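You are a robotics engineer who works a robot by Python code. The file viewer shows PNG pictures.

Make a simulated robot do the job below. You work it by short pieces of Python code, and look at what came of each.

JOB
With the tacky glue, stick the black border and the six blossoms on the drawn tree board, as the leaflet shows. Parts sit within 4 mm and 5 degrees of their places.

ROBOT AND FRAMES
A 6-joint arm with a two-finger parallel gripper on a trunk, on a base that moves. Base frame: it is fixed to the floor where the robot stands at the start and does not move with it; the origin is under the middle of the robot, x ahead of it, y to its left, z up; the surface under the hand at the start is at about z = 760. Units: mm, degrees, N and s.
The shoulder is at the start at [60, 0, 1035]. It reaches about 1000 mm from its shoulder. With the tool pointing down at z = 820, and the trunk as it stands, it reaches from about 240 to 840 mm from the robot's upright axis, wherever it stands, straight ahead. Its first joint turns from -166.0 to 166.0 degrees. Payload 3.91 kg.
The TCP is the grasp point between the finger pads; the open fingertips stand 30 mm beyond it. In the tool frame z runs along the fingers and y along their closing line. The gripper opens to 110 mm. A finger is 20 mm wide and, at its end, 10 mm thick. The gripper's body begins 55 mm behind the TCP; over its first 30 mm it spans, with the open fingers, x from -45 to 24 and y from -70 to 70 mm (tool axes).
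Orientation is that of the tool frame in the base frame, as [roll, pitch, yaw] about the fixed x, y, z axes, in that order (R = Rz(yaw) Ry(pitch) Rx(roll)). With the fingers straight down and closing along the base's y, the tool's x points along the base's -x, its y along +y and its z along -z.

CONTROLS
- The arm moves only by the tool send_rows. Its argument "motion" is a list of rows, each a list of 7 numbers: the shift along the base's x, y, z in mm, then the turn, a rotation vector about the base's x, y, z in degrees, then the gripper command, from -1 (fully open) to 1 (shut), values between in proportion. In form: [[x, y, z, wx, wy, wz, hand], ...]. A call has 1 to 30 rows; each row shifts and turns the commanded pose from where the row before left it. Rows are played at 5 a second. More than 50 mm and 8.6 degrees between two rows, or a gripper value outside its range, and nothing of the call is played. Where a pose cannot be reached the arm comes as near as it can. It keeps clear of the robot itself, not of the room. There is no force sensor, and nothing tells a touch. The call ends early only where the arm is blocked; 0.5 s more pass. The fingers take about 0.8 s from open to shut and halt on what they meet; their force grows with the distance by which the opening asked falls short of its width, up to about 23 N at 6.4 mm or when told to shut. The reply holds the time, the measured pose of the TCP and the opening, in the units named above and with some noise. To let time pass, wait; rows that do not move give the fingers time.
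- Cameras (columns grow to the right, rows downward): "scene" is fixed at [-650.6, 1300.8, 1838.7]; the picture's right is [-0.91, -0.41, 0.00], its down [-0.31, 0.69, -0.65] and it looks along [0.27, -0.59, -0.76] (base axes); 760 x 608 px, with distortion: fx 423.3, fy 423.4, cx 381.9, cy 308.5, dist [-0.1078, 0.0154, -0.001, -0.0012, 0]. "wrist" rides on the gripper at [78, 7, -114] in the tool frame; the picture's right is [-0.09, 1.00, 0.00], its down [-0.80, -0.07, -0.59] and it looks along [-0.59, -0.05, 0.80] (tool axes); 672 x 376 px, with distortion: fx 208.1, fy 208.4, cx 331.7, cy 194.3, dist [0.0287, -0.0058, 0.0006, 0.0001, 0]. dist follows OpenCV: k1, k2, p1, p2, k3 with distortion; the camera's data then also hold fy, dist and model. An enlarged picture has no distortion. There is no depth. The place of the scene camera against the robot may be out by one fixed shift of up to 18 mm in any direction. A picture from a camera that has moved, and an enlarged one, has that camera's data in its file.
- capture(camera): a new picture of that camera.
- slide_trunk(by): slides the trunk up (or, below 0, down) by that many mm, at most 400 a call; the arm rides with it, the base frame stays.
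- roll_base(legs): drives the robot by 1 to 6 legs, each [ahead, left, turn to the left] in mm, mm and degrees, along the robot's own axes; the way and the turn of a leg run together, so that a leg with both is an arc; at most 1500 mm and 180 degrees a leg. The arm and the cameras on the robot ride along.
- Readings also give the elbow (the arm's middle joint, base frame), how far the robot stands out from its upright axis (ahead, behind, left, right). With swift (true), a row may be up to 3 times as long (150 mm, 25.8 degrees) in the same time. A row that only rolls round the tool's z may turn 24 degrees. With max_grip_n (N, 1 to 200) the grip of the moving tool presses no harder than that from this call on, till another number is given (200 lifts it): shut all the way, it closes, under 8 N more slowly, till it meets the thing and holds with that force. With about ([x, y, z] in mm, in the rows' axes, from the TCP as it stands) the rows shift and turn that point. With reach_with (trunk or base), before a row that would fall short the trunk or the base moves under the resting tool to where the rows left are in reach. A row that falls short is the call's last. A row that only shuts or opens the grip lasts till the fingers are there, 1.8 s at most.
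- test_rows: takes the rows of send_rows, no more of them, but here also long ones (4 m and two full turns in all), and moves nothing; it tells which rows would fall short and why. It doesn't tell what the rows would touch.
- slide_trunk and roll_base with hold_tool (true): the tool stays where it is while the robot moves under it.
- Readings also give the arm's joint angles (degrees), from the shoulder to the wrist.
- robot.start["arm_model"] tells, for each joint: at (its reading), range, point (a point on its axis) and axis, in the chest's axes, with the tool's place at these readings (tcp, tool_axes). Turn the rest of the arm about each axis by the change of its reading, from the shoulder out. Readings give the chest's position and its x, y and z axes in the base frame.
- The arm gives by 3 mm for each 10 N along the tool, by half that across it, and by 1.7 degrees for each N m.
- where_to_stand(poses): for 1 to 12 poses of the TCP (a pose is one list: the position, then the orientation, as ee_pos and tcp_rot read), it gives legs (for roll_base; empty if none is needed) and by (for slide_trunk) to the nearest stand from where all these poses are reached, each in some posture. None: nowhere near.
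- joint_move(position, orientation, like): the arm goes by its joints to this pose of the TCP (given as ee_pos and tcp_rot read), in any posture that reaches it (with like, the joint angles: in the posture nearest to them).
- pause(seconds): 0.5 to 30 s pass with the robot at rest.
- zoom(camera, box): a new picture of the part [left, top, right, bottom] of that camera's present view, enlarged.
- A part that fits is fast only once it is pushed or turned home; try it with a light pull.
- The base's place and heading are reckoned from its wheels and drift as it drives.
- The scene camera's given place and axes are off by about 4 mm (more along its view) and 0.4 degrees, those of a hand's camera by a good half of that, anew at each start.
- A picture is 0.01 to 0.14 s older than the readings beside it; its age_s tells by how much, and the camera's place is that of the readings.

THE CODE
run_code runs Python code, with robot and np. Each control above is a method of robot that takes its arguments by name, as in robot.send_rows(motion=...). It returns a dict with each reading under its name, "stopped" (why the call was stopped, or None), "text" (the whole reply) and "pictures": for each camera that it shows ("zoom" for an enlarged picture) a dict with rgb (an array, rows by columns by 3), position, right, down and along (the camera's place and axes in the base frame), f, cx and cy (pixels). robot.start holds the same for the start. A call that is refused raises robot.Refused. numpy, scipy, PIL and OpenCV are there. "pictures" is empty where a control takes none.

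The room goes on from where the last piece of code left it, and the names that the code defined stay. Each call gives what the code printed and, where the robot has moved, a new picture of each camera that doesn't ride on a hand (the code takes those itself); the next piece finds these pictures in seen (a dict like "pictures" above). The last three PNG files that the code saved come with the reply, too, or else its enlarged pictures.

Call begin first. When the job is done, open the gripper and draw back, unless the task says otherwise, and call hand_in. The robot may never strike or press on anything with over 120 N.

Request:
begin()

```text
The code runs in /workdir/runs/start0.
clock: 0.0
ee_pos: [418.4, -174.2, 1068.5]
tcp_rot: [-179.9, 0.1, 180.0]
width: 110.0
joint angles: [16.7, 17.4, 0.0, 95.7, 0.0, 67.0, -16.8]
elbow: [138.7, -21.8, 1462.8]
trunk travel left (down, up): [-450.0, 90.0]
robot x, y, heading: [-0.1, -0.6, 0.4]
stands out: [486.0, 280.0, 280.0, 280.0]
chest position: [1.0, 1.0, 1034.3]
chest axes: [[1.0, 0.0, -0.0005], [0.0, 1.0, 0.0004], [0.0005, -0.0004, 1.0]]
at 0 s; pictures: scene
```

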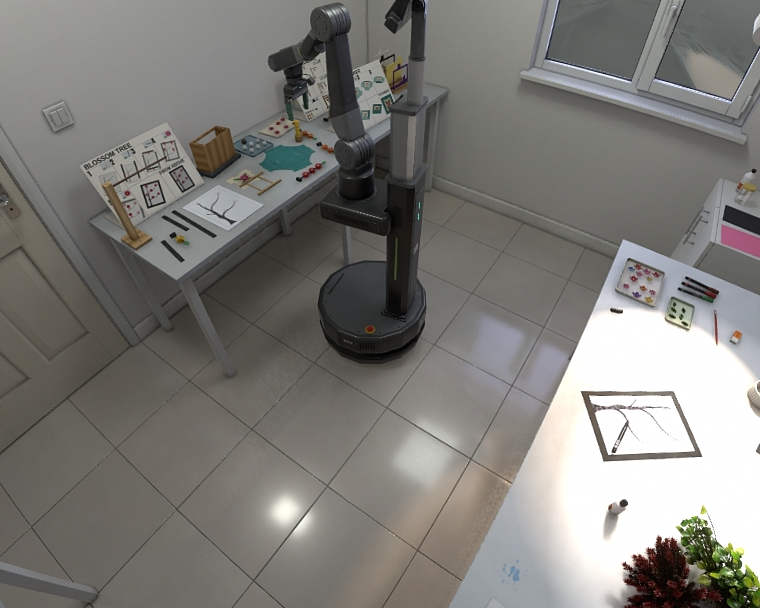

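```python
from PIL import Image
import cv2, json
print(robot.start.keys())
print(robot.start['text'])
print(robot.start['arm_model'])
def save(p,name): Image.fromarray(p['rgb'].astype(np.uint8)).save(name)
r=robot.zoom(camera='scene',box=[70,110,270,280]); save(r['pictures']['zoom'],'z1.png')
r=robot.zoom(camera='scene',box=[200,40,440,220]); save(r['pictures']['zoom'],'z2.png')
r=robot.capture(camera='wrist'); save(r['pictures']['wrist'],'w.png')
print({k:v for k,v in r['pictures']['wrist'].items() if k!='rgb'})
print(r.keys())
```

```text
dict_keys(['stopped', 'text', 'clock', 'ee_pos', 'tcp_rot', 'width', 'joint angles', 'elbow', 'trunk travel left (down, up)', 'robot x, y, heading', 'stands out', 'chest position', 'chest axes', 'pictures', 'arm_model'])
clock: 0.0
ee_pos: [418.4, -174.2, 1068.5]
tcp_rot: [-179.9, 0.1, 180.0]
width: 110.0
joint angles: [16.7, 17.4, 0.0, 95.7, 0.0, 67.0, -16.8]
elbow: [138.7, -21.8, 1462.8]
trunk travel left (down, up): [-450.0, 90.0]
robot x, y, heading: [-0.1, -0.6, 0.4]
stands out: [486.0, 280.0, 280.0, 280.0]
chest position: [1.0, 1.0, 1034.3]
chest axes: [[1.0, 0.0, -0.0005], [0.0, 1.0, 0.0004], [0.0005, -0.0004, 1.0]]
{'at': [16.75, 17.36, 0.0, 95.68, 0.0, 66.95, -16.76], 'range': [[-164.0, 164.0], [-84.0, 118.0], [0.0, 0.0], [2.0, 152.0], [-164.0, 164.0], [-115.0, 115.0], [-172.0, 172.0]], 'point': [[59.5, 0.3, -179.8], [59.4, 0.4, 0.2], [96.2, -10.6, 123.3], [136.4, -22.6, 425.5], [219.2, -47.6, 334.5], [416.2, -174.9, 238.8], [416.3, -174.9, 168.8]], 'axis': [[0.0005, -0.0004, -1.0], [0.2881, 0.9576, -0.0002], [0.0, 0.0, 0.0], [0.2881, 0.9576, -0.0002], [0.8814, -0.2653, -0.3909], [0.2881, 0.9576, -0.0002], [0.0006, -0.0004, -1.0]], 'slides': [False, False, False, False, False, False, False], 'tcp': [416.3, -175.0, 33.8], 'tool_axes':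 [[-1.0, -0.0002, -0.0006], [-0.0002, 1.0, -0.0004], [0.0006, -0.0004, -1.0]]}
{'position': array([ 340.7, -169. , 1181.2]), 'right': array([8.800e-02, 9.961e-01, 1.000e-04]), 'down': array([ 0.801 , -0.0708,  0.5945]), 'along': array([ 0.5922, -0.0522, -0.8041]), 'f': 208.1, 'cx': 331.7, 'cy': 194.3, 'fy': 208.4, 'dist': array([ 0.0287, -0.0058,  0.0006,  0.0001,  0.    ]), 'model': 'radial', 'age_s': 0.117}
dict_keys(['stopped', 'text', 'taken', 'pictures'])
at 0 s; pictures: z1.png, z2.png, w.png
```

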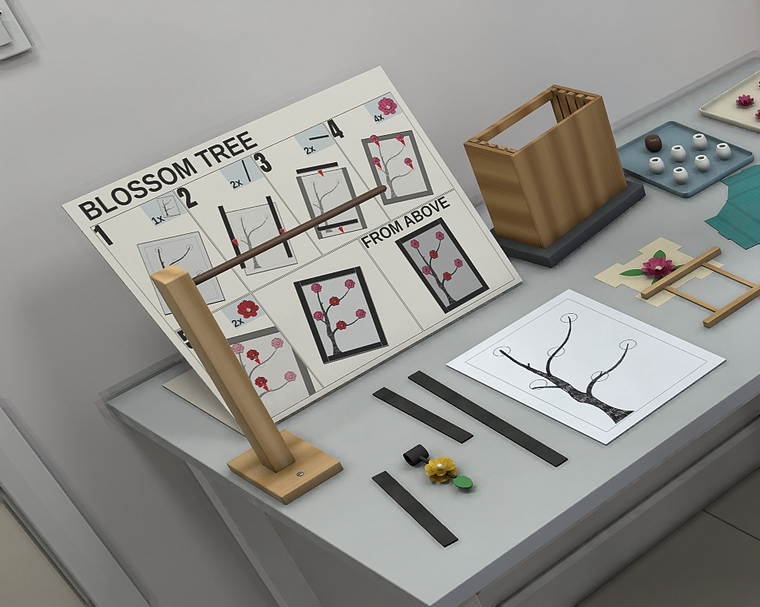

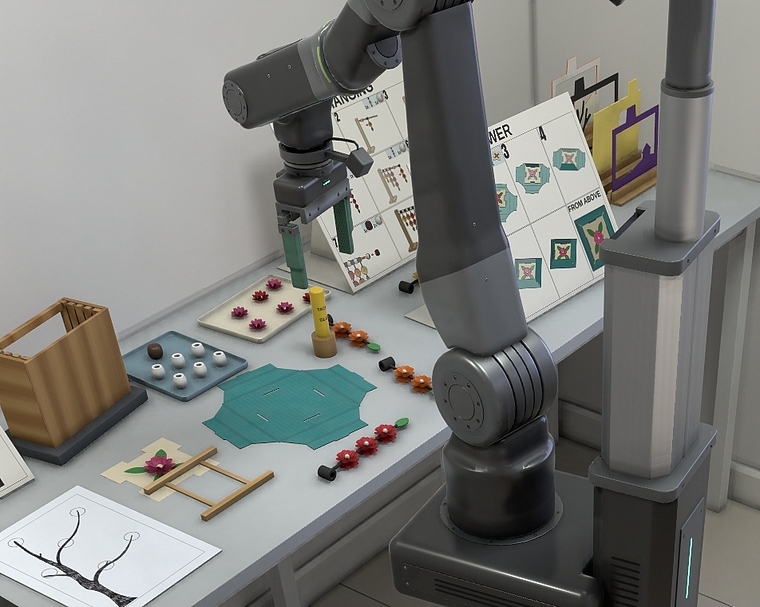

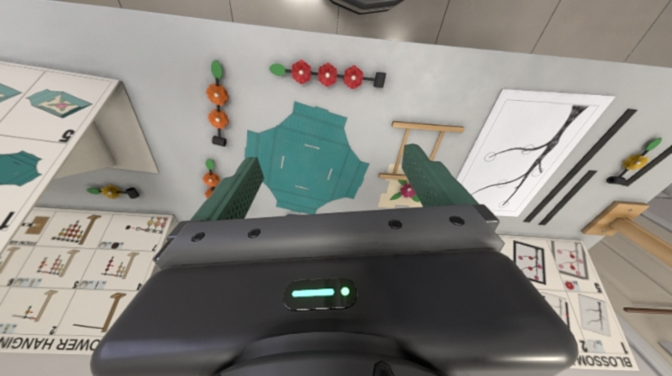

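```python
r=robot.zoom(camera='scene',box=[80,120,210,224]); save(r['pictures']['zoom'],'z1.png')
r=robot.zoom(camera='scene',box=[150,170,280,274]); save(r['pictures']['zoom'],'z2.png')
r=robot.zoom(camera='scene',box=[225,95,335,183]); save(r['pictures']['zoom'],'z3.png')
```

```text
at 0 s; pictures: z1.png, z2.png, z3.png
```

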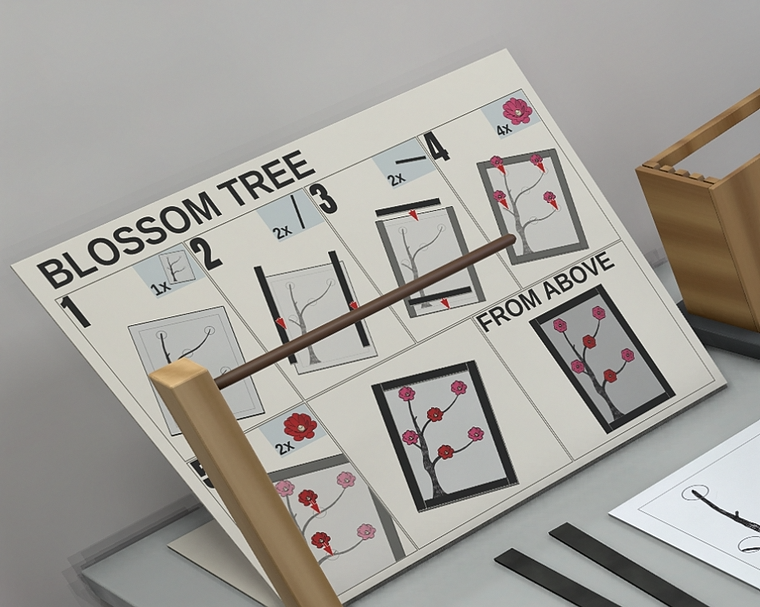

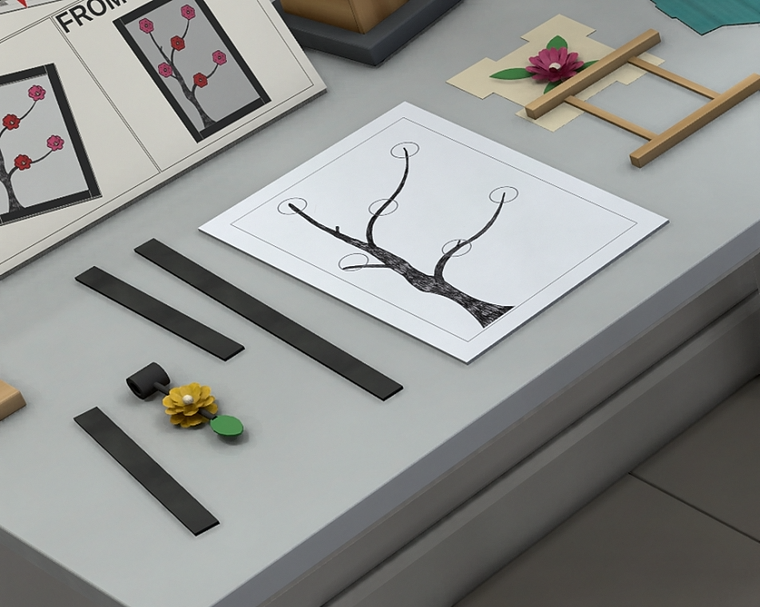

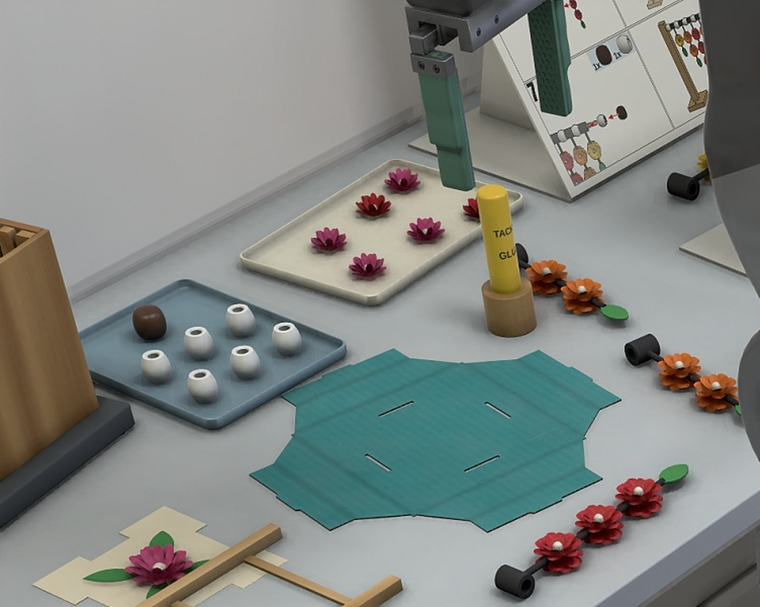

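```python
from scipy.spatial.transform import Rotation as Rot
def K(p): return np.array([[p['f'],0,p['cx']],[0,p.get('fy',p['f']),p['cy']],[0,0,1.]])
def D(p): return np.array(p.get('dist',np.zeros(5)),float)
def Rc(p): return np.array([p['right'],p['down'],p['along']],float)
def ray(p,uv):
    uv=np.array(uv,float).reshape(-1,1,2)
    n=cv2.undistortPointsIter(uv,K(p),D(p),None,None,(3,50,1e-9)).reshape(-1,2)
    return np.c_[n,np.ones(len(n))]@Rc(p)
def bp(p,uv,z=760):
    d=ray(p,uv); o=np.array(p['position'],float)
    t=(z-o[2])/d[:,2]
    return (o+d*t[:,None]).squeeze()
def proj(p,X):
    X=np.array(X,float).reshape(-1,3)
    Xc=(X-np.array(p['position']))@Rc(p).T
    return cv2.projectPoints(Xc,np.zeros(3),np.zeros(3),K(p),D(p))[0].reshape(-1,2).squeeze()
np.set_printoptions(precision=1,suppress=True)
p=robot.zoom(camera='scene',box=[150,170,280,274])['pictures']['zoom']
print('board',bp(p,[[405,101],[669,220],[468,362],[198,229]]))
print('long',bp(p,[[135,251],[156,239],[403,388],[383,400]]))
print('short',bp(p,[[75,279],[95,266],[244,347],[224,360]]))
print('short',bp(p,[[74,419],[97,407],[219,523],[195,535]]))
p=robot.zoom(camera='scene',box=[225,95,335,183])['pictures']['zoom']
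print('blos',bp(p,[[402,181],[373,206],[328,241],[367,267],[426,231],[478,210]],770))
print('glue',bp(p,[[511,325]]))
p=robot.capture(camera='scene')['pictures']['scene']
print('table',bp(p,[[90,221],[178,279],[448,90],[420,82]]))
print('post',bp(p,[[136,240]]))
r=robot.zoom(camera='scene',box=[330,40,460,144]); save(r['pictures']['zoom'],'z1.png')
r=robot.zoom(camera='scene',box=[580,200,760,344]); save(r['pictures']['zoom'],'z2.png')
r=robot.zoom(camera='scene',box=[560,370,760,530]); save(r['pictures']['zoom'],'z3.png')
```

```text
board [[734.7  76.6 760. ]
 [438.7 125.  760. ]
 [472.1 332.  760. ]
 [767.1 286.1 760. ]]
long [[791.6 328.3 760. ]
 [787.8 309.7 760. ]
 [496.4 375.5 760. ]
 [500.9 392.3 760. ]]
short [[808.1 374.5 760. ]
 [806.  355.7 760. ]
 [634.1 386.  760. ]
 [637.1 403.9 760. ]]
short [[689.  500.3 760. ]
 [683.5 483.3 760. ]
 [518.3 543.2 760. ]
 [524.9 559.3 760. ]]
blos [[ 816.5 -589.1  770. ]
 [ 813.3 -539.5  770. ]
 [ 812.4 -470.6  770. ]
 [ 756.9 -445.7  770. ]
 [ 747.1 -519.6  770. ]
 [ 727.5 -570.1  770. ]]
glue [ 608.2 -427.3  760. ]
table [[ 1103.    520.2   760. ]
 [  471.8   632.3   760. ]
 [  103.3 -1402.4   760. ]
 [  312.8 -1449.9   760. ]]
post [797.8 531.6 760. ]
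at 0 s; pictures: z1.png, z2.png, z3.png
```

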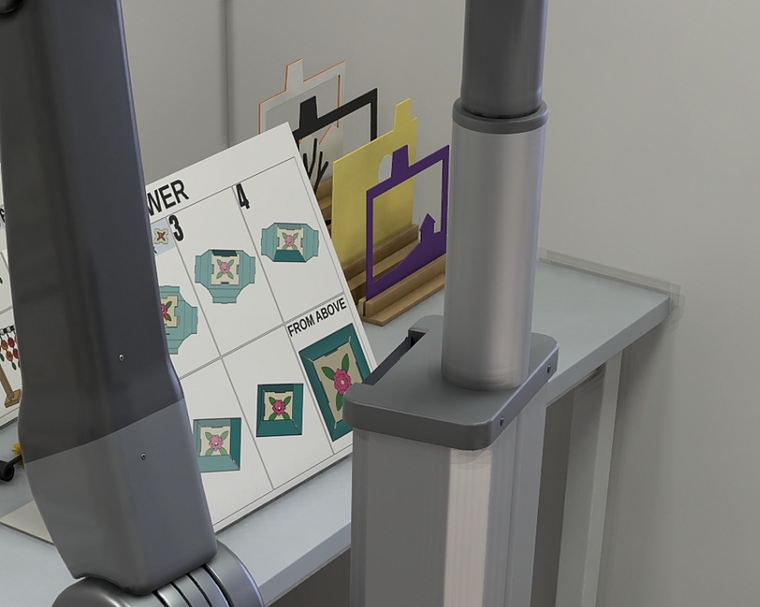

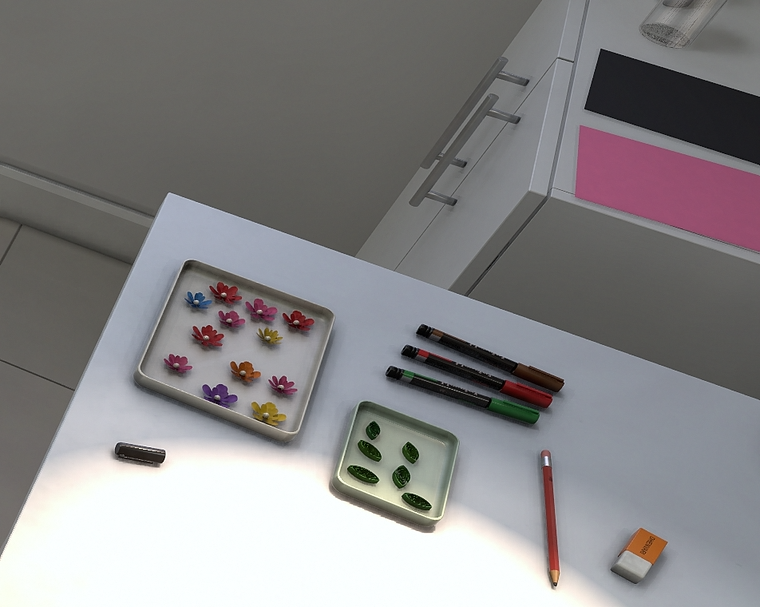

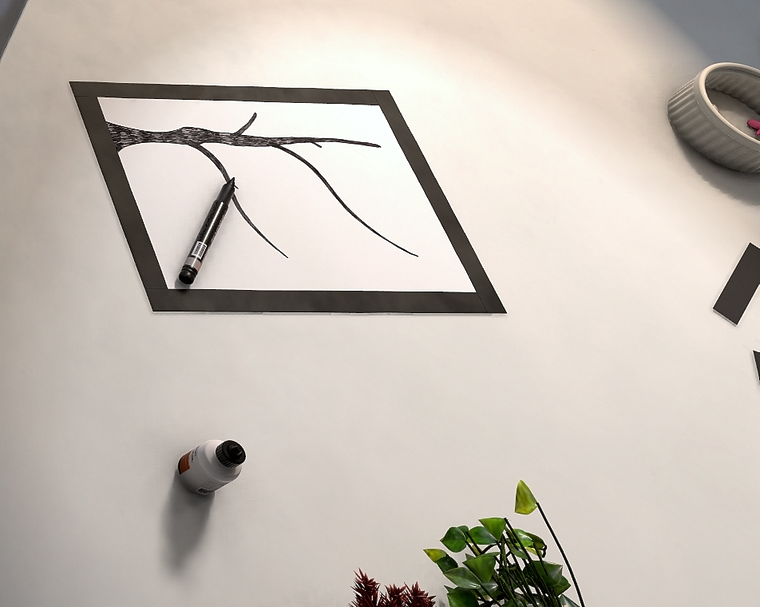

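```python
S={'r':robot.start,'g':-1.0}
def upd(r):
    if 'ee_pos' in r: S['r']=r
    if r.get('stopped'): print('STOPPED:',r['stopped'])
    return r
def pos(): return np.array(S['r']['ee_pos'],float)
def rot(): return Rot.from_euler('xyz',S['r']['tcp_rot'],degrees=True)
def Rdown(yaw=0,tilt=0,side=0):
    # yaw 0: fingers down, closing along base y, camera on robot's side. tilt>0: fingers point back toward camera side (camera looks more straight down)
    return Rot.from_euler('z',yaw,degrees=True)*Rot.from_euler('y',tilt,degrees=True)*Rot.from_euler('x',side,degrees=True)*Rot.from_matrix(np.diag([-1.,1,-1]))
def rows_to(p0,R0,p1,R1,g,step=40,astep=7):
    d=np.array(p1,float)-p0; w=(R1*R0.inv()).as_rotvec(degrees=True)
    n=int(max(1,np.ceil(np.linalg.norm(d)/step),np.ceil(np.linalg.norm(w)/astep)))
    return [list(map(float,np.r_[d/n,w/n,g]))]*n
def send(rows,**kw):
    r=None
    for i in range(0,len(rows),30):
        r=upd(robot.send_rows(motion=rows[i:i+30],**kw))
        if r.get('stopped'): break
    return r
def go(p=None,R=None,g=None,step=40,astep=7,quiet=False,**kw):
    if g is not None: S['g']=g
    p=pos() if p is None else np.array(p,float); R=rot() if R is None else R
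    r=send(rows_to(pos(),rot(),p,R,S['g'],step,astep),**kw)
    e=pos()-p; a=np.linalg.norm((rot()*R.inv()).as_rotvec(degrees=True))
    if not quiet or np.linalg.norm(e)>3: print('at',pos(),'err',e,'ang %.2f'%a,'w',r['width'],'t',r['clock'])
    return r
def cap(name=None,cam='wrist'):
    p=robot.capture(camera=cam)['pictures'][cam]
    if name: save(p,name)
    return p
def zoom(box,name=None,cam='wrist'):
    p=robot.zoom(camera=cam,box=[int(round(b)) for b in box])['pictures']['zoom']
    if name: save(p,name)
    return p
r=go([450,-150,1150],Rdown(0,20))
print(r['text'])
p=cap('w.png');print(p['along'],p['position'])
```

```text
at [ 447.6 -150.7 1152.1] err [-2.4 -0.7  2.1] ang 0.15 w 110.0 t 1.1
clock: 1.1
ee_pos: [447.6, -150.7, 1152.1]
tcp_rot: [179.9, -19.9, -179.9]
width: 110.0
joint angles: [10.5, 23.9, 0.0, 75.5, -3.6, 100.1, -10.6]
elbow: [186.0, -24.8, 1449.0]
joints allow a turn about the tool's z of: [180.0, -160.0]
trunk travel left (down, up): [-450.0, 90.0]
robot x, y, heading: [-0.1, -0.6, 0.4]
stands out: [576.0, 280.0, 280.0, 280.0]
chest position: [1.2, 1.1, 1034.3]
chest axes: [[1.0, 0.0, -0.0008], [0.0, 1.0, 0.0003], [0.0008, -0.0003, 1.0]]
[ 0.3 -0.1 -1. ] [ 413.9 -145.5 1283.8]
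at 1 s; pictures: scene, w.png
```

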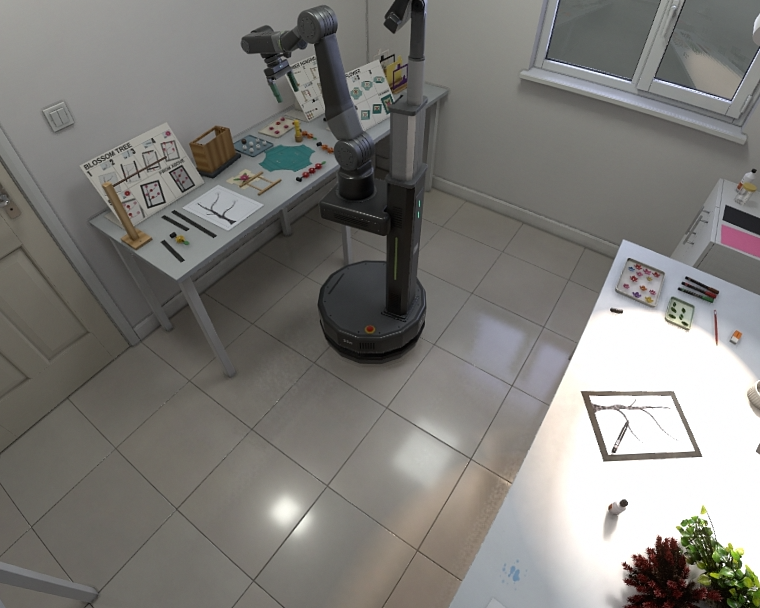

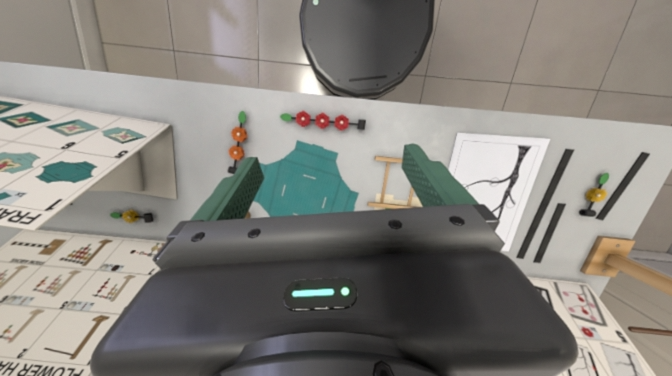

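```python
r=go([620,-150,1130],Rdown(0,-20))
p=cap('w.png');print(p['along'],p['position'])
zoom([0,0,336,210],'z1.png');zoom([336,0,672,210],'z2.png')
```

```text
at [ 621.  -150.9 1128.9] err [ 1.  -0.9 -1.1] ang 0.56 w 110.0 t 3.5
[ 0.8 -0.  -0.6] [ 509.9 -145.2 1210.2]
at 3 s; pictures: scene, w.png, z1.png, z2.png
```

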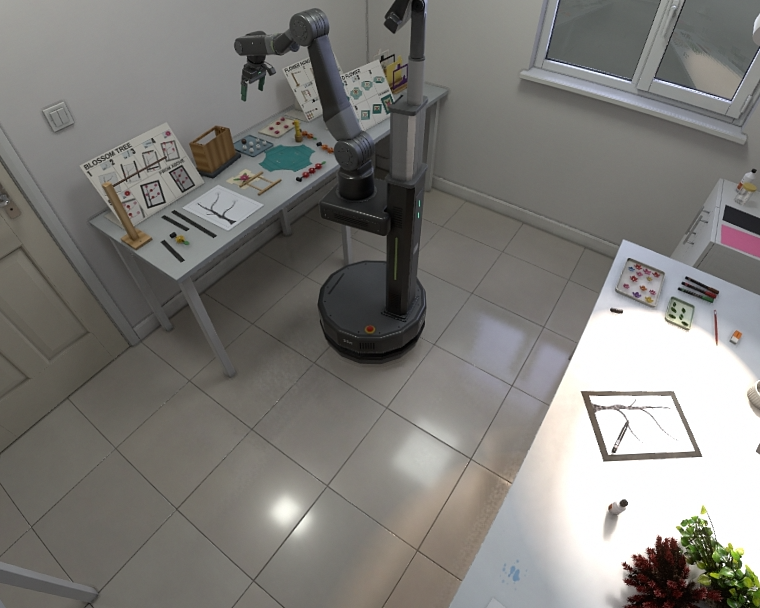

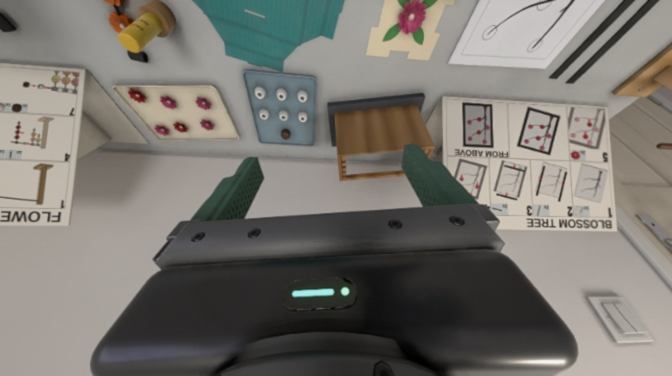

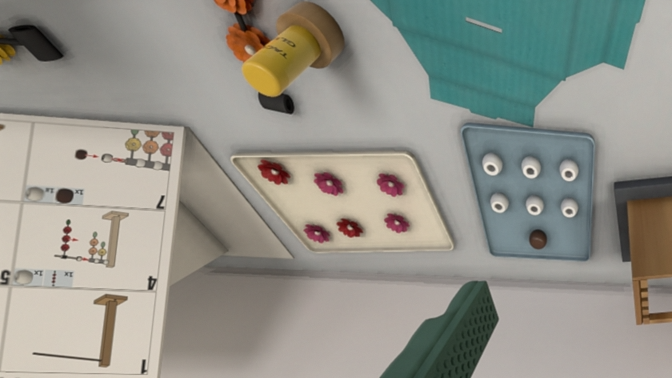

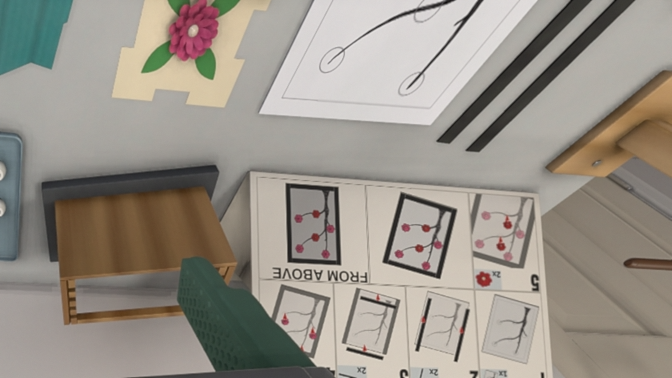

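```python
def tri(obs):
    A=np.zeros((3,3));b=np.zeros(3);L=[]
    for p,uv in obs:
        d=ray(p,uv)[0];d/=np.linalg.norm(d);o=np.array(p['position'],float)
        M=np.eye(3)-np.outer(d,d);A+=M;b+=M@o;L.append((M,o))
    X=np.linalg.solve(A,b)
    return X,np.array([np.linalg.norm(M@(X-o)) for M,o in L])
ps=zoom([80,120,210,224],cam='scene')
pw=zoom([336,0,672,210])
print('rod tip',tri([(ps,[514,238]),(pw,[625,264])]))
pw0=cap()
print('leaflet top right',tri([(ps,[507,49]),(pw0,[445,229])]))
print('leaflet top left',tri([(ps,[11,263]),(pw0,[617,231])]))
print('leaflet bot right',tri([(ps,[727,385]),(pw,[251,171])]))
ps=zoom([225,95,335,183],'z1.png',cam='scene')
pw=zoom([0,0,336,210])
print('glue top',tri([(ps,[492,190]),(pw,[263,77])]))
ps=zoom([260,30,420,158],'z2.png',cam='scene')
```

```text
rod tip (array([ 747.6,  278.6, 1009.6]), array([0.6, 0.6]))
leaflet top right (array([ 942.8,   69.2, 1028. ]), array([0.2, 0.2]))
leaflet top left (array([1021.3,  479.8, 1026. ]), array([2.5, 2.5]))
leaflet bot right (array([799.4,  97.2, 766.6]), array([2.3, 2.3]))
glue top (array([ 609.2, -421.9,  869.1]), array([6.3, 6.3]))
at 3 s; pictures: z1.png, z2.png
```

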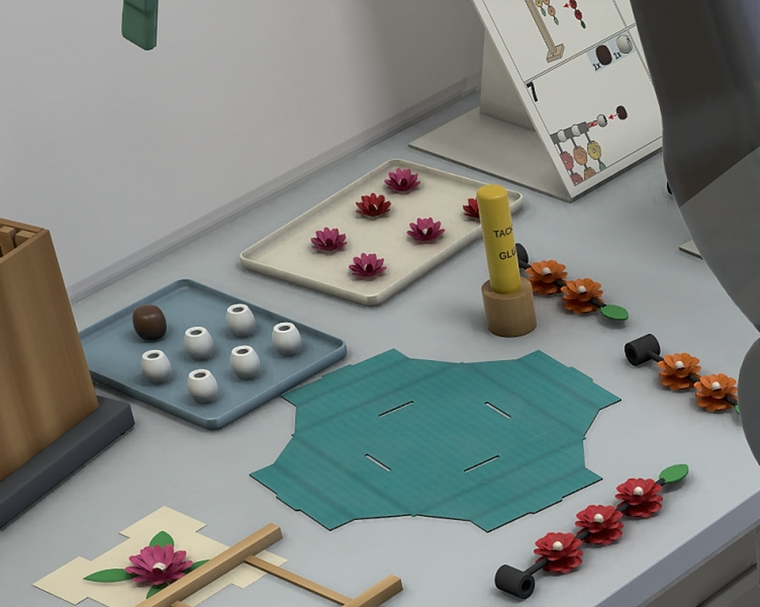

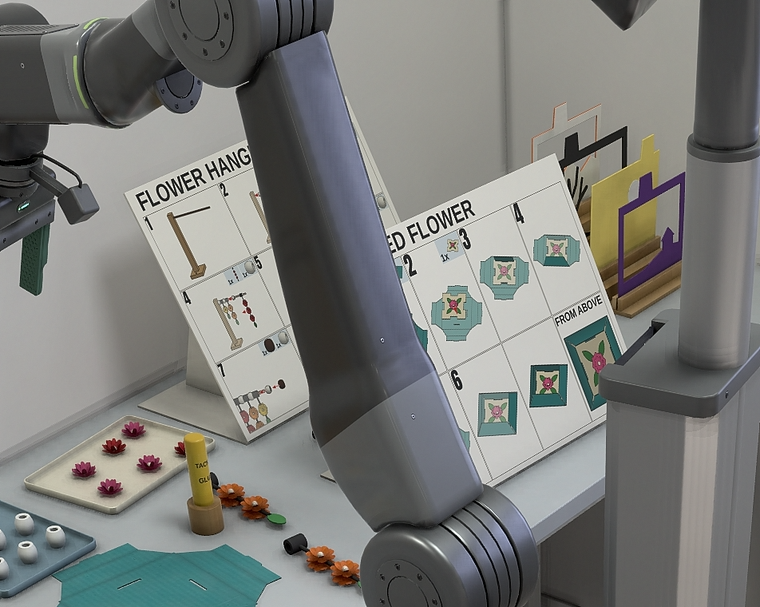

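```python
r=go([650,220,1110],Rdown(-10,-35))
p=cap('w.png');print(p['along'],p['position'])
```

```text
at [ 649.1  219.  1108.2] err [-0.9 -1.  -1.8] ang 0.52 w 110.0 t 6.5
[ 0.9 -0.2 -0.3] [ 524.2  247.8 1158.2]
at 7 s; pictures: scene, w.png
```

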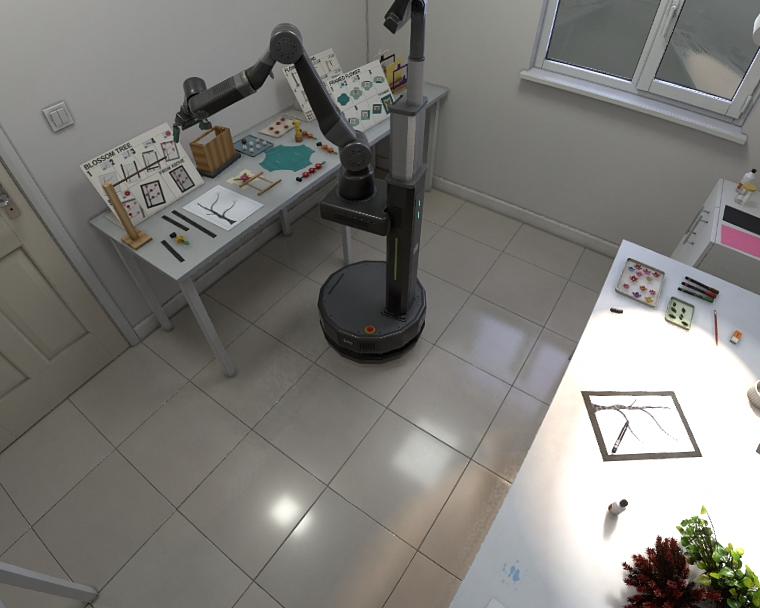

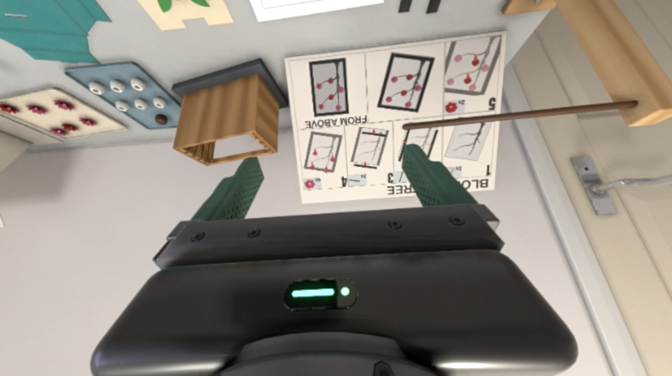

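```python
def saver(p,name,scale=1.0):
    im=Image.fromarray(p['rgb'].astype(np.uint8)).rotate(180)
    if scale!=1: im=im.resize((int(im.width*scale),int(im.height*scale)),Image.LANCZOS)
    im.save(name)
saver(zoom([280,25,515,205]),'z1.png',1.5)
saver(zoom([285,45,440,130]),'z2.png',1.5)
saver(zoom([285,115,440,200]),'z3.png',1.5)
```

```text
at 7 s; pictures: z1.png, z2.png, z3.png
```

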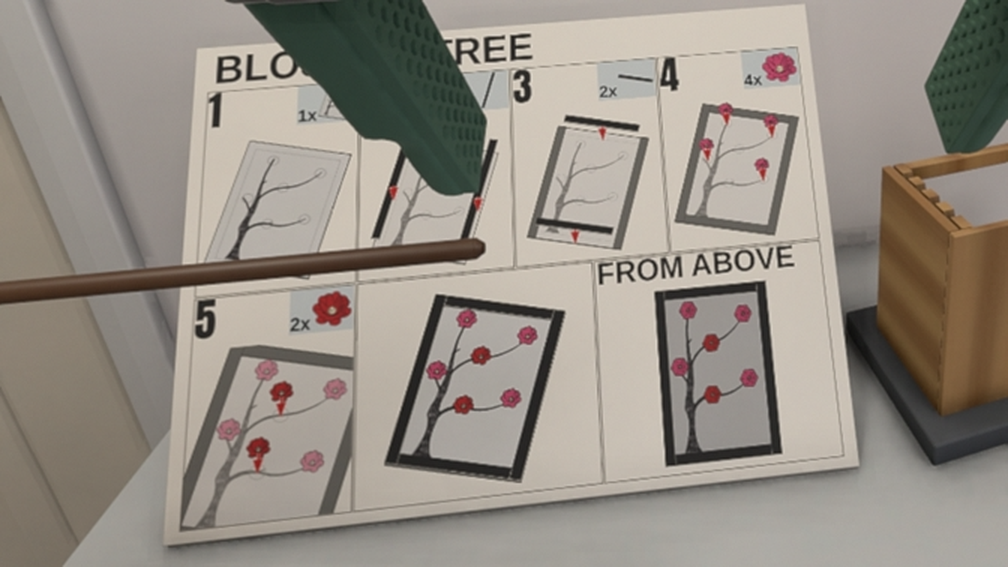

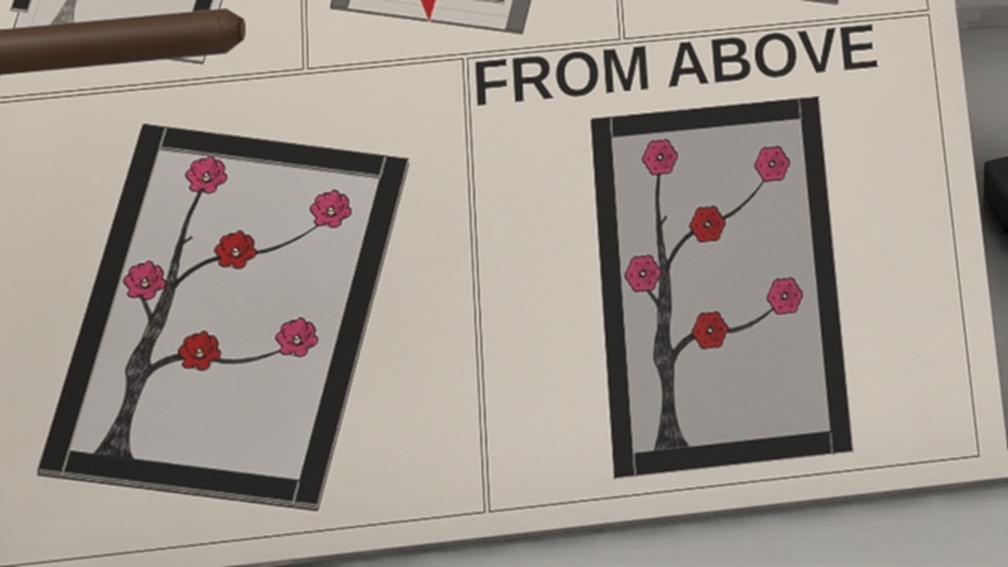

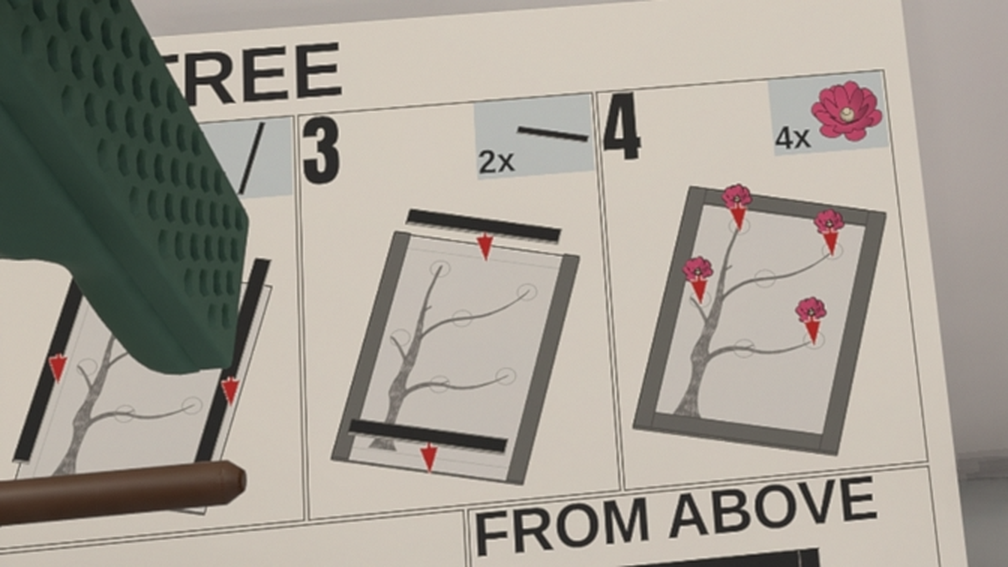

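```python
r=go([600,-200,1150],Rdown(-30,-10))
r=go([530,-620,1150],Rdown(-60,-15))
p=cap('w.png');print(p['along'],p['position']);print(r['text'])
saver(zoom([0,0,336,210]),'z1.png');saver(zoom([250,0,600,210]),'z2.png')
```

```text
at [ 602.8 -195.6 1150.2] err [2.8 4.4 0.2] ang 0.29 w 110.0 t 9.9
at [ 527.  -619.8 1151.7] err [-3.   0.2  1.7] ang 0.39 w 110.0 t 13.5
[ 0.4 -0.7 -0.6] [ 479.6 -527.2 1241.4]
clock: 13.5
ee_pos: [527.0, -619.8, 1151.7]
tcp_rot: [179.9, 14.8, 120.3]
width: 110.0
joint angles: [47.4, 64.0, 0.0, 5.4, -3.0, 95.9, 11.6]
elbow: [310.1, -266.9, 1268.1]
joints allow a turn about the tool's z of: [160.0, -180.0]
trunk travel left (down, up): [-450.0, 90.0]
robot x, y, heading: [-0.1, -0.6, 0.4]
stands out: [602.0, 280.0, 280.0, 668.0]
chest position: [1.5, -0.7, 1034.3]
chest axes: [[1.0, 0.0, -0.0012], [0.0, 1.0, 0.002], [0.0012, -0.002, 1.0]]
at 14 s; pictures: scene, w.png, z1.png, z2.png
```

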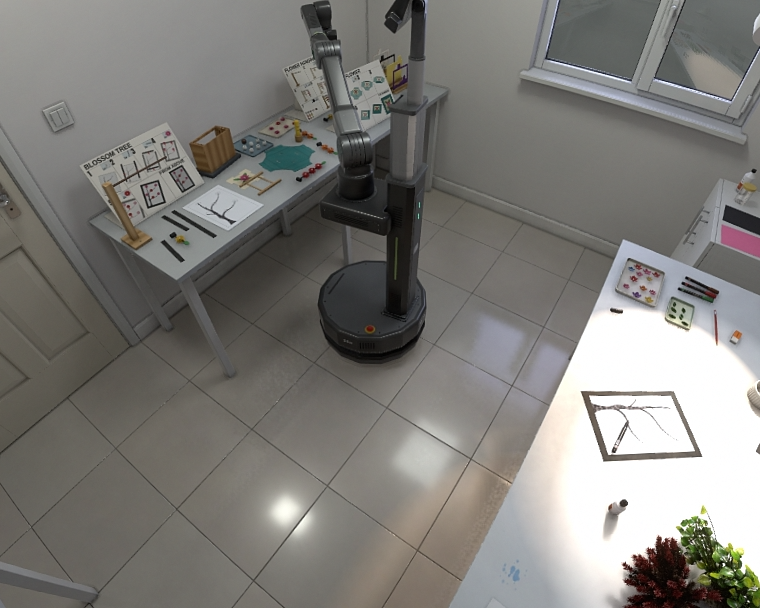

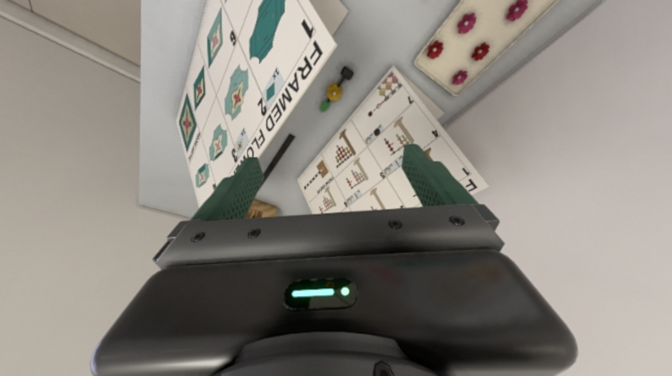

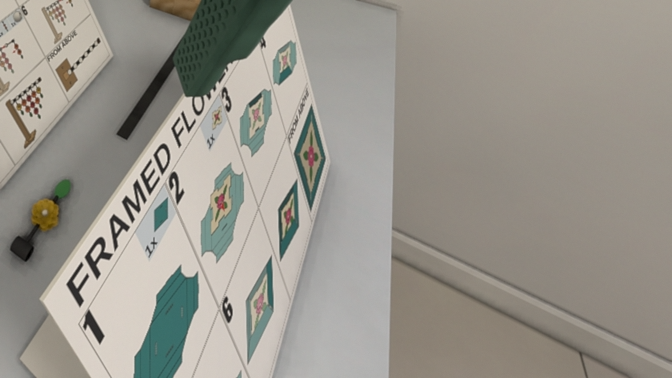

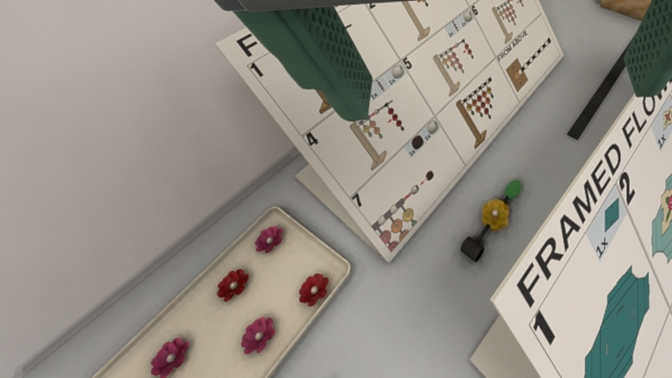

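```python
pw=cap()
print('strip end',bp(pw,[[292,136],[262,178]],762))
ps=cap(cam='scene')
print('legs',bp(ps,[[231,376],[168,329],[347,263],[286,233],[427,190]],0))
print('base',bp(ps,[[372,358],[320,315],[425,315]],30))
zoom([250,150,450,380],'z1.png',cam='scene')
r=go([560,-250,1150],Rdown(-30,-5))
zoom([260,30,460,190],'z2.png',cam='scene')
```

```text
strip end [[  541.2  -876.6   762. ]
 [  500.  -1075.4   762. ]]
legs [[  515.6   590.3     0. ]
 [ 1037.5   494.5     0. ]
 [  357.6  -397.2     0. ]
 [  877.4  -492.7    -0. ]
 [  177.  -1372.8     0. ]]
base [[-101.8  207.8   30. ]
 [ 284.5   67.1   30. ]
 [-248.9 -173.6   30. ]]
at [ 561.  -251.9 1148.2] err [ 1.  -1.9 -1.8] ang 0.29 w 110.0 t 16.0
at 16 s; pictures: scene, z1.png, z2.png
```

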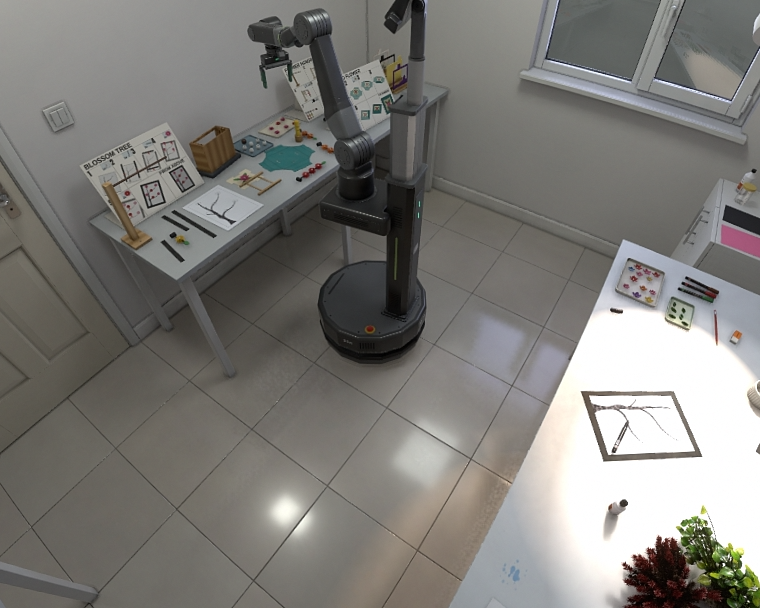

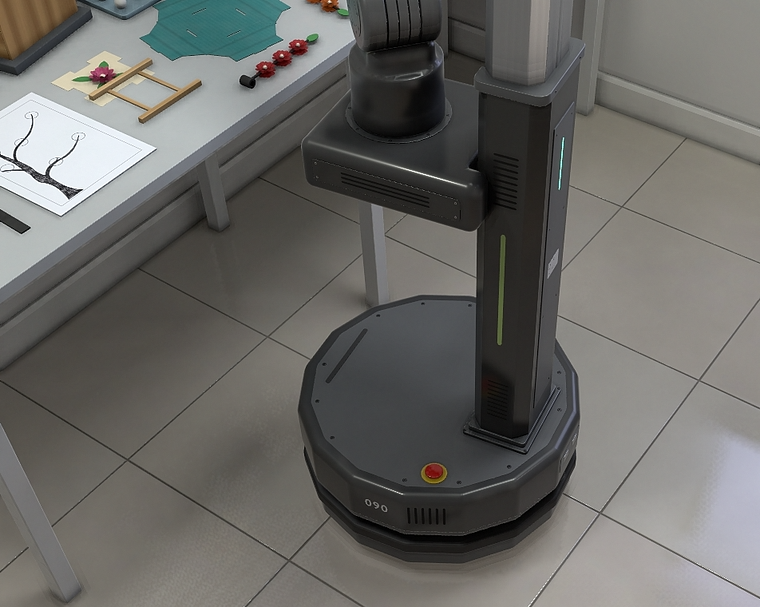

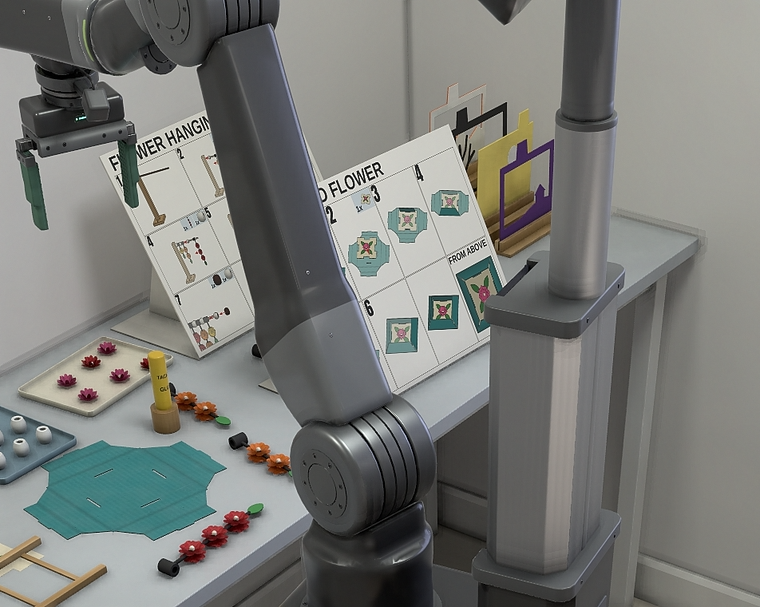

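```python
np.set_printoptions(precision=2,suppress=True)
r=go([560,150,1100],Rdown(-10,0))
r=go([540,190,960],Rdown(-10,0))
for i in range(4):
    r=upd(robot.pause(seconds=0.5)); p=cap(); print(r['ee_pos'],r['tcp_rot'],p['position'],p['along']*100)
p=cap('w.png')
```

```text
at [ 559.2  149.7 1100.4] err [-0.8 -0.3  0.4] ang 0.36 w 110.0 t 19.4
at [542.  187.6 960.5] err [ 2.  -2.4  0.5] ang 0.10 w 110.0 t 20.6
[542.2, 187.9, 960.3] [180.0, -0.1, 170.1] [ 466.2  207.7 1074.5] [ 57.2  -15.26 -80.59]
[542.2, 187.9, 960.4] [180.0, -0.1, 170.1] [ 466.2  207.6 1074.7] [ 57.21 -15.25 -80.59]
[542.2, 187.9, 960.4] [180.0, -0.1, 170.1] [ 466.2  207.6 1074.7] [ 57.21 -15.25 -80.59]
[542.2, 187.9, 960.4] [180.0, -0.1, 170.1] [ 466.2  207.6 1074.7] [ 57.2  -15.26 -80.59]
at 23 s; pictures: scene, w.png
```

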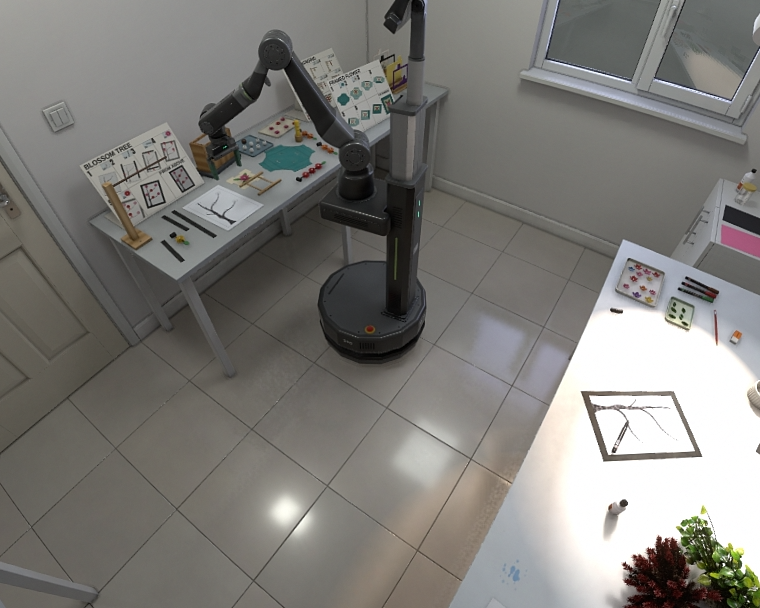

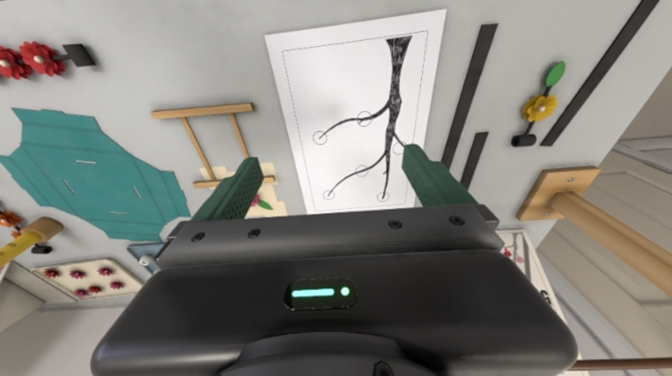

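```python
def gof(p=None,R=None,g=None,tol=0.4,n=3,quiet=False,**kw):
    p=pos() if p is None else np.array(p,float); R=rot() if R is None else R
    r=go(p,R,g,quiet=True,**kw) if True else None
    for i in range(n):
        if r.get('stopped'): break
        e=np.linalg.norm(pos()-p); a=np.linalg.norm((rot()*R.inv()).as_rotvec(degrees=True))
        if e<tol and a<0.2: break
        r=send(rows_to(pos(),rot(),p,R,S['g']))
    if not quiet: print('at',pos(),'err',pos()-p,'ang %.2f'%np.linalg.norm((rot()*R.inv()).as_rotvec(degrees=True)),'w',r['width'],'t',r['clock'])
    return r
def zoom_on(X,margin=10,name=None,cam='wrist',base=None,minw=0):
    base=base or cap(cam=cam)
    uv=proj(base,X).reshape(-1,2); H,W=base['rgb'].shape[:2]
    l,t=uv.min(0)-margin; r_,b=uv.max(0)+margin
    if r_-l<minw: c=(l+r_)/2; l,r_=c-minw/2,c+minw/2
    return zoom([max(0,l),max(0,t),min(W,r_),min(H,b)],name,cam)
def ortho(p,c,size,res=0.25,z=762,ang=0):
    # picture: up = direction ang, left = ang+90 ; size=(along up, along left)
    n0,n1=int(size[0]/res),int(size[1]/res)
    a=np.radians(ang); eu=np.array([np.cos(a),np.sin(a)]); ev=np.array([-np.sin(a),np.cos(a)])
    i,j=np.mgrid[0:n0,0:n1]
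    P=np.array(c[:2])+((n0-1)/2-i)[...,None]*res*eu+((n1-1)/2-j)[...,None]*res*ev
    X=np.concatenate([P,np.full((n0,n1,1),z)],-1).reshape(-1,3)
    Xc=(X-np.array(p['position']))@Rc(p).T
    x=Xc[:,0]/Xc[:,2]; y=Xc[:,1]/Xc[:,2]; k=D(p); r2=x*x+y*y
    f=1+k[0]*r2+k[1]*r2*r2+k[4]*r2**3
    xd=x*f+2*k[2]*x*y+k[3]*(r2+2*x*x); yd=y*f+k[2]*(r2+2*y*y)+2*k[3]*x*y
    u=(p['f']*xd+p['cx']); v=(p.get('fy',p['f'])*yd+p['cy']); u[Xc[:,2]<1]=-10
    im=cv2.remap(p['rgb'].astype(np.uint8),u.reshape(n0,n1).astype(np.float32),v.reshape(n0,n1).astype(np.float32),cv2.INTER_CUBIC)
    def tow(col,row):
        col=np.asarray(col,float);row=np.asarray(row,float)
        return np.array(c[:2])+((n0-1)/2-row)[...,None]*res*eu+((n1-1)/2-col)[...,None]*res*ev
    return im,tow
Bc=np.array([[734.7,76.6,762],[438.7,125,762],[472.1,332,762],[767.1,286.1,762]])
views=[]
poses=[(540,190,960,-10,0),(590,180,920,-10,15),(560,130,900,45,0),(600,120,900,95,0),(500,200,860,-10,0),(560,260,900,-65,0),(570,280,900,-110,0),(520,210,930,-10,-10)]
for x,y,z,yw,tl in poses:
    r=gof([x,y,z],Rdown(yw,tl))
    upd(robot.pause(seconds=0.5))
    b=cap(); pz=zoom_on(Bc,8,base=b)
    views.append(dict(p=pz,b=b,pos=pos(),R=rot()))
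ims=[ortho(v['p'],[603,205],(340,250),0.8,762,-9)[0] for v in views]
Image.fromarray(np.vstack([np.hstack(ims[:4]),np.hstack(ims[4:])])).save('o.png')
print({k:v for k,v in pz.items() if k!='rgb'},pz['rgb'].shape)
```

```text
at [540.3 191.4 960.3] err [0.3 1.4 0.3] ang 0.49 w 110.0 t 25.2
at [588.8 179.4 919.2] err [-1.2 -0.6 -0.8] ang 0.16 w 110.0 t 27.9
at [562.8 128.6 900. ] err [ 2.8 -1.4  0. ] ang 0.47 w 110.0 t 30.7
at [560.5 130.5 899.6] err [ 0.5  0.5 -0.4] ang 0.33 w 110.0 t 32.3
at [600.8 119.1 899.4] err [ 0.8 -0.9 -0.6] ang 0.28 w 110.0 t 36.6
at [500.1 200.1 861.6] err [0.1 0.1 1.6] ang 0.32 w 110.0 t 42.4
at [559.9 260.8 900.3] err [-0.1  0.8  0.3] ang 0.37 w 110.0 t 46.4
at [569.4 278.4 900.9] err [-0.6 -1.6  0.9] ang 0.37 w 110.0 t 50.7
at [520.8 210.9 929.1] err [ 0.8  0.9 -0.9] ang 0.40 w 110.0 t 56.0
{'position': array([ 425.1,  233.7, 1027.6]), 'right': array([0.26, 0.97, 0.01]), 'down': array([ 0.66, -0.19,  0.73]), 'along': array([ 0.7 , -0.18, -0.69]), 'f': 360.1, 'cx': 328.6, 'cy': 329.6, 'age_s': 0.127} (378, 672, 3)
at 56 s; pictures: scene, o.png
```

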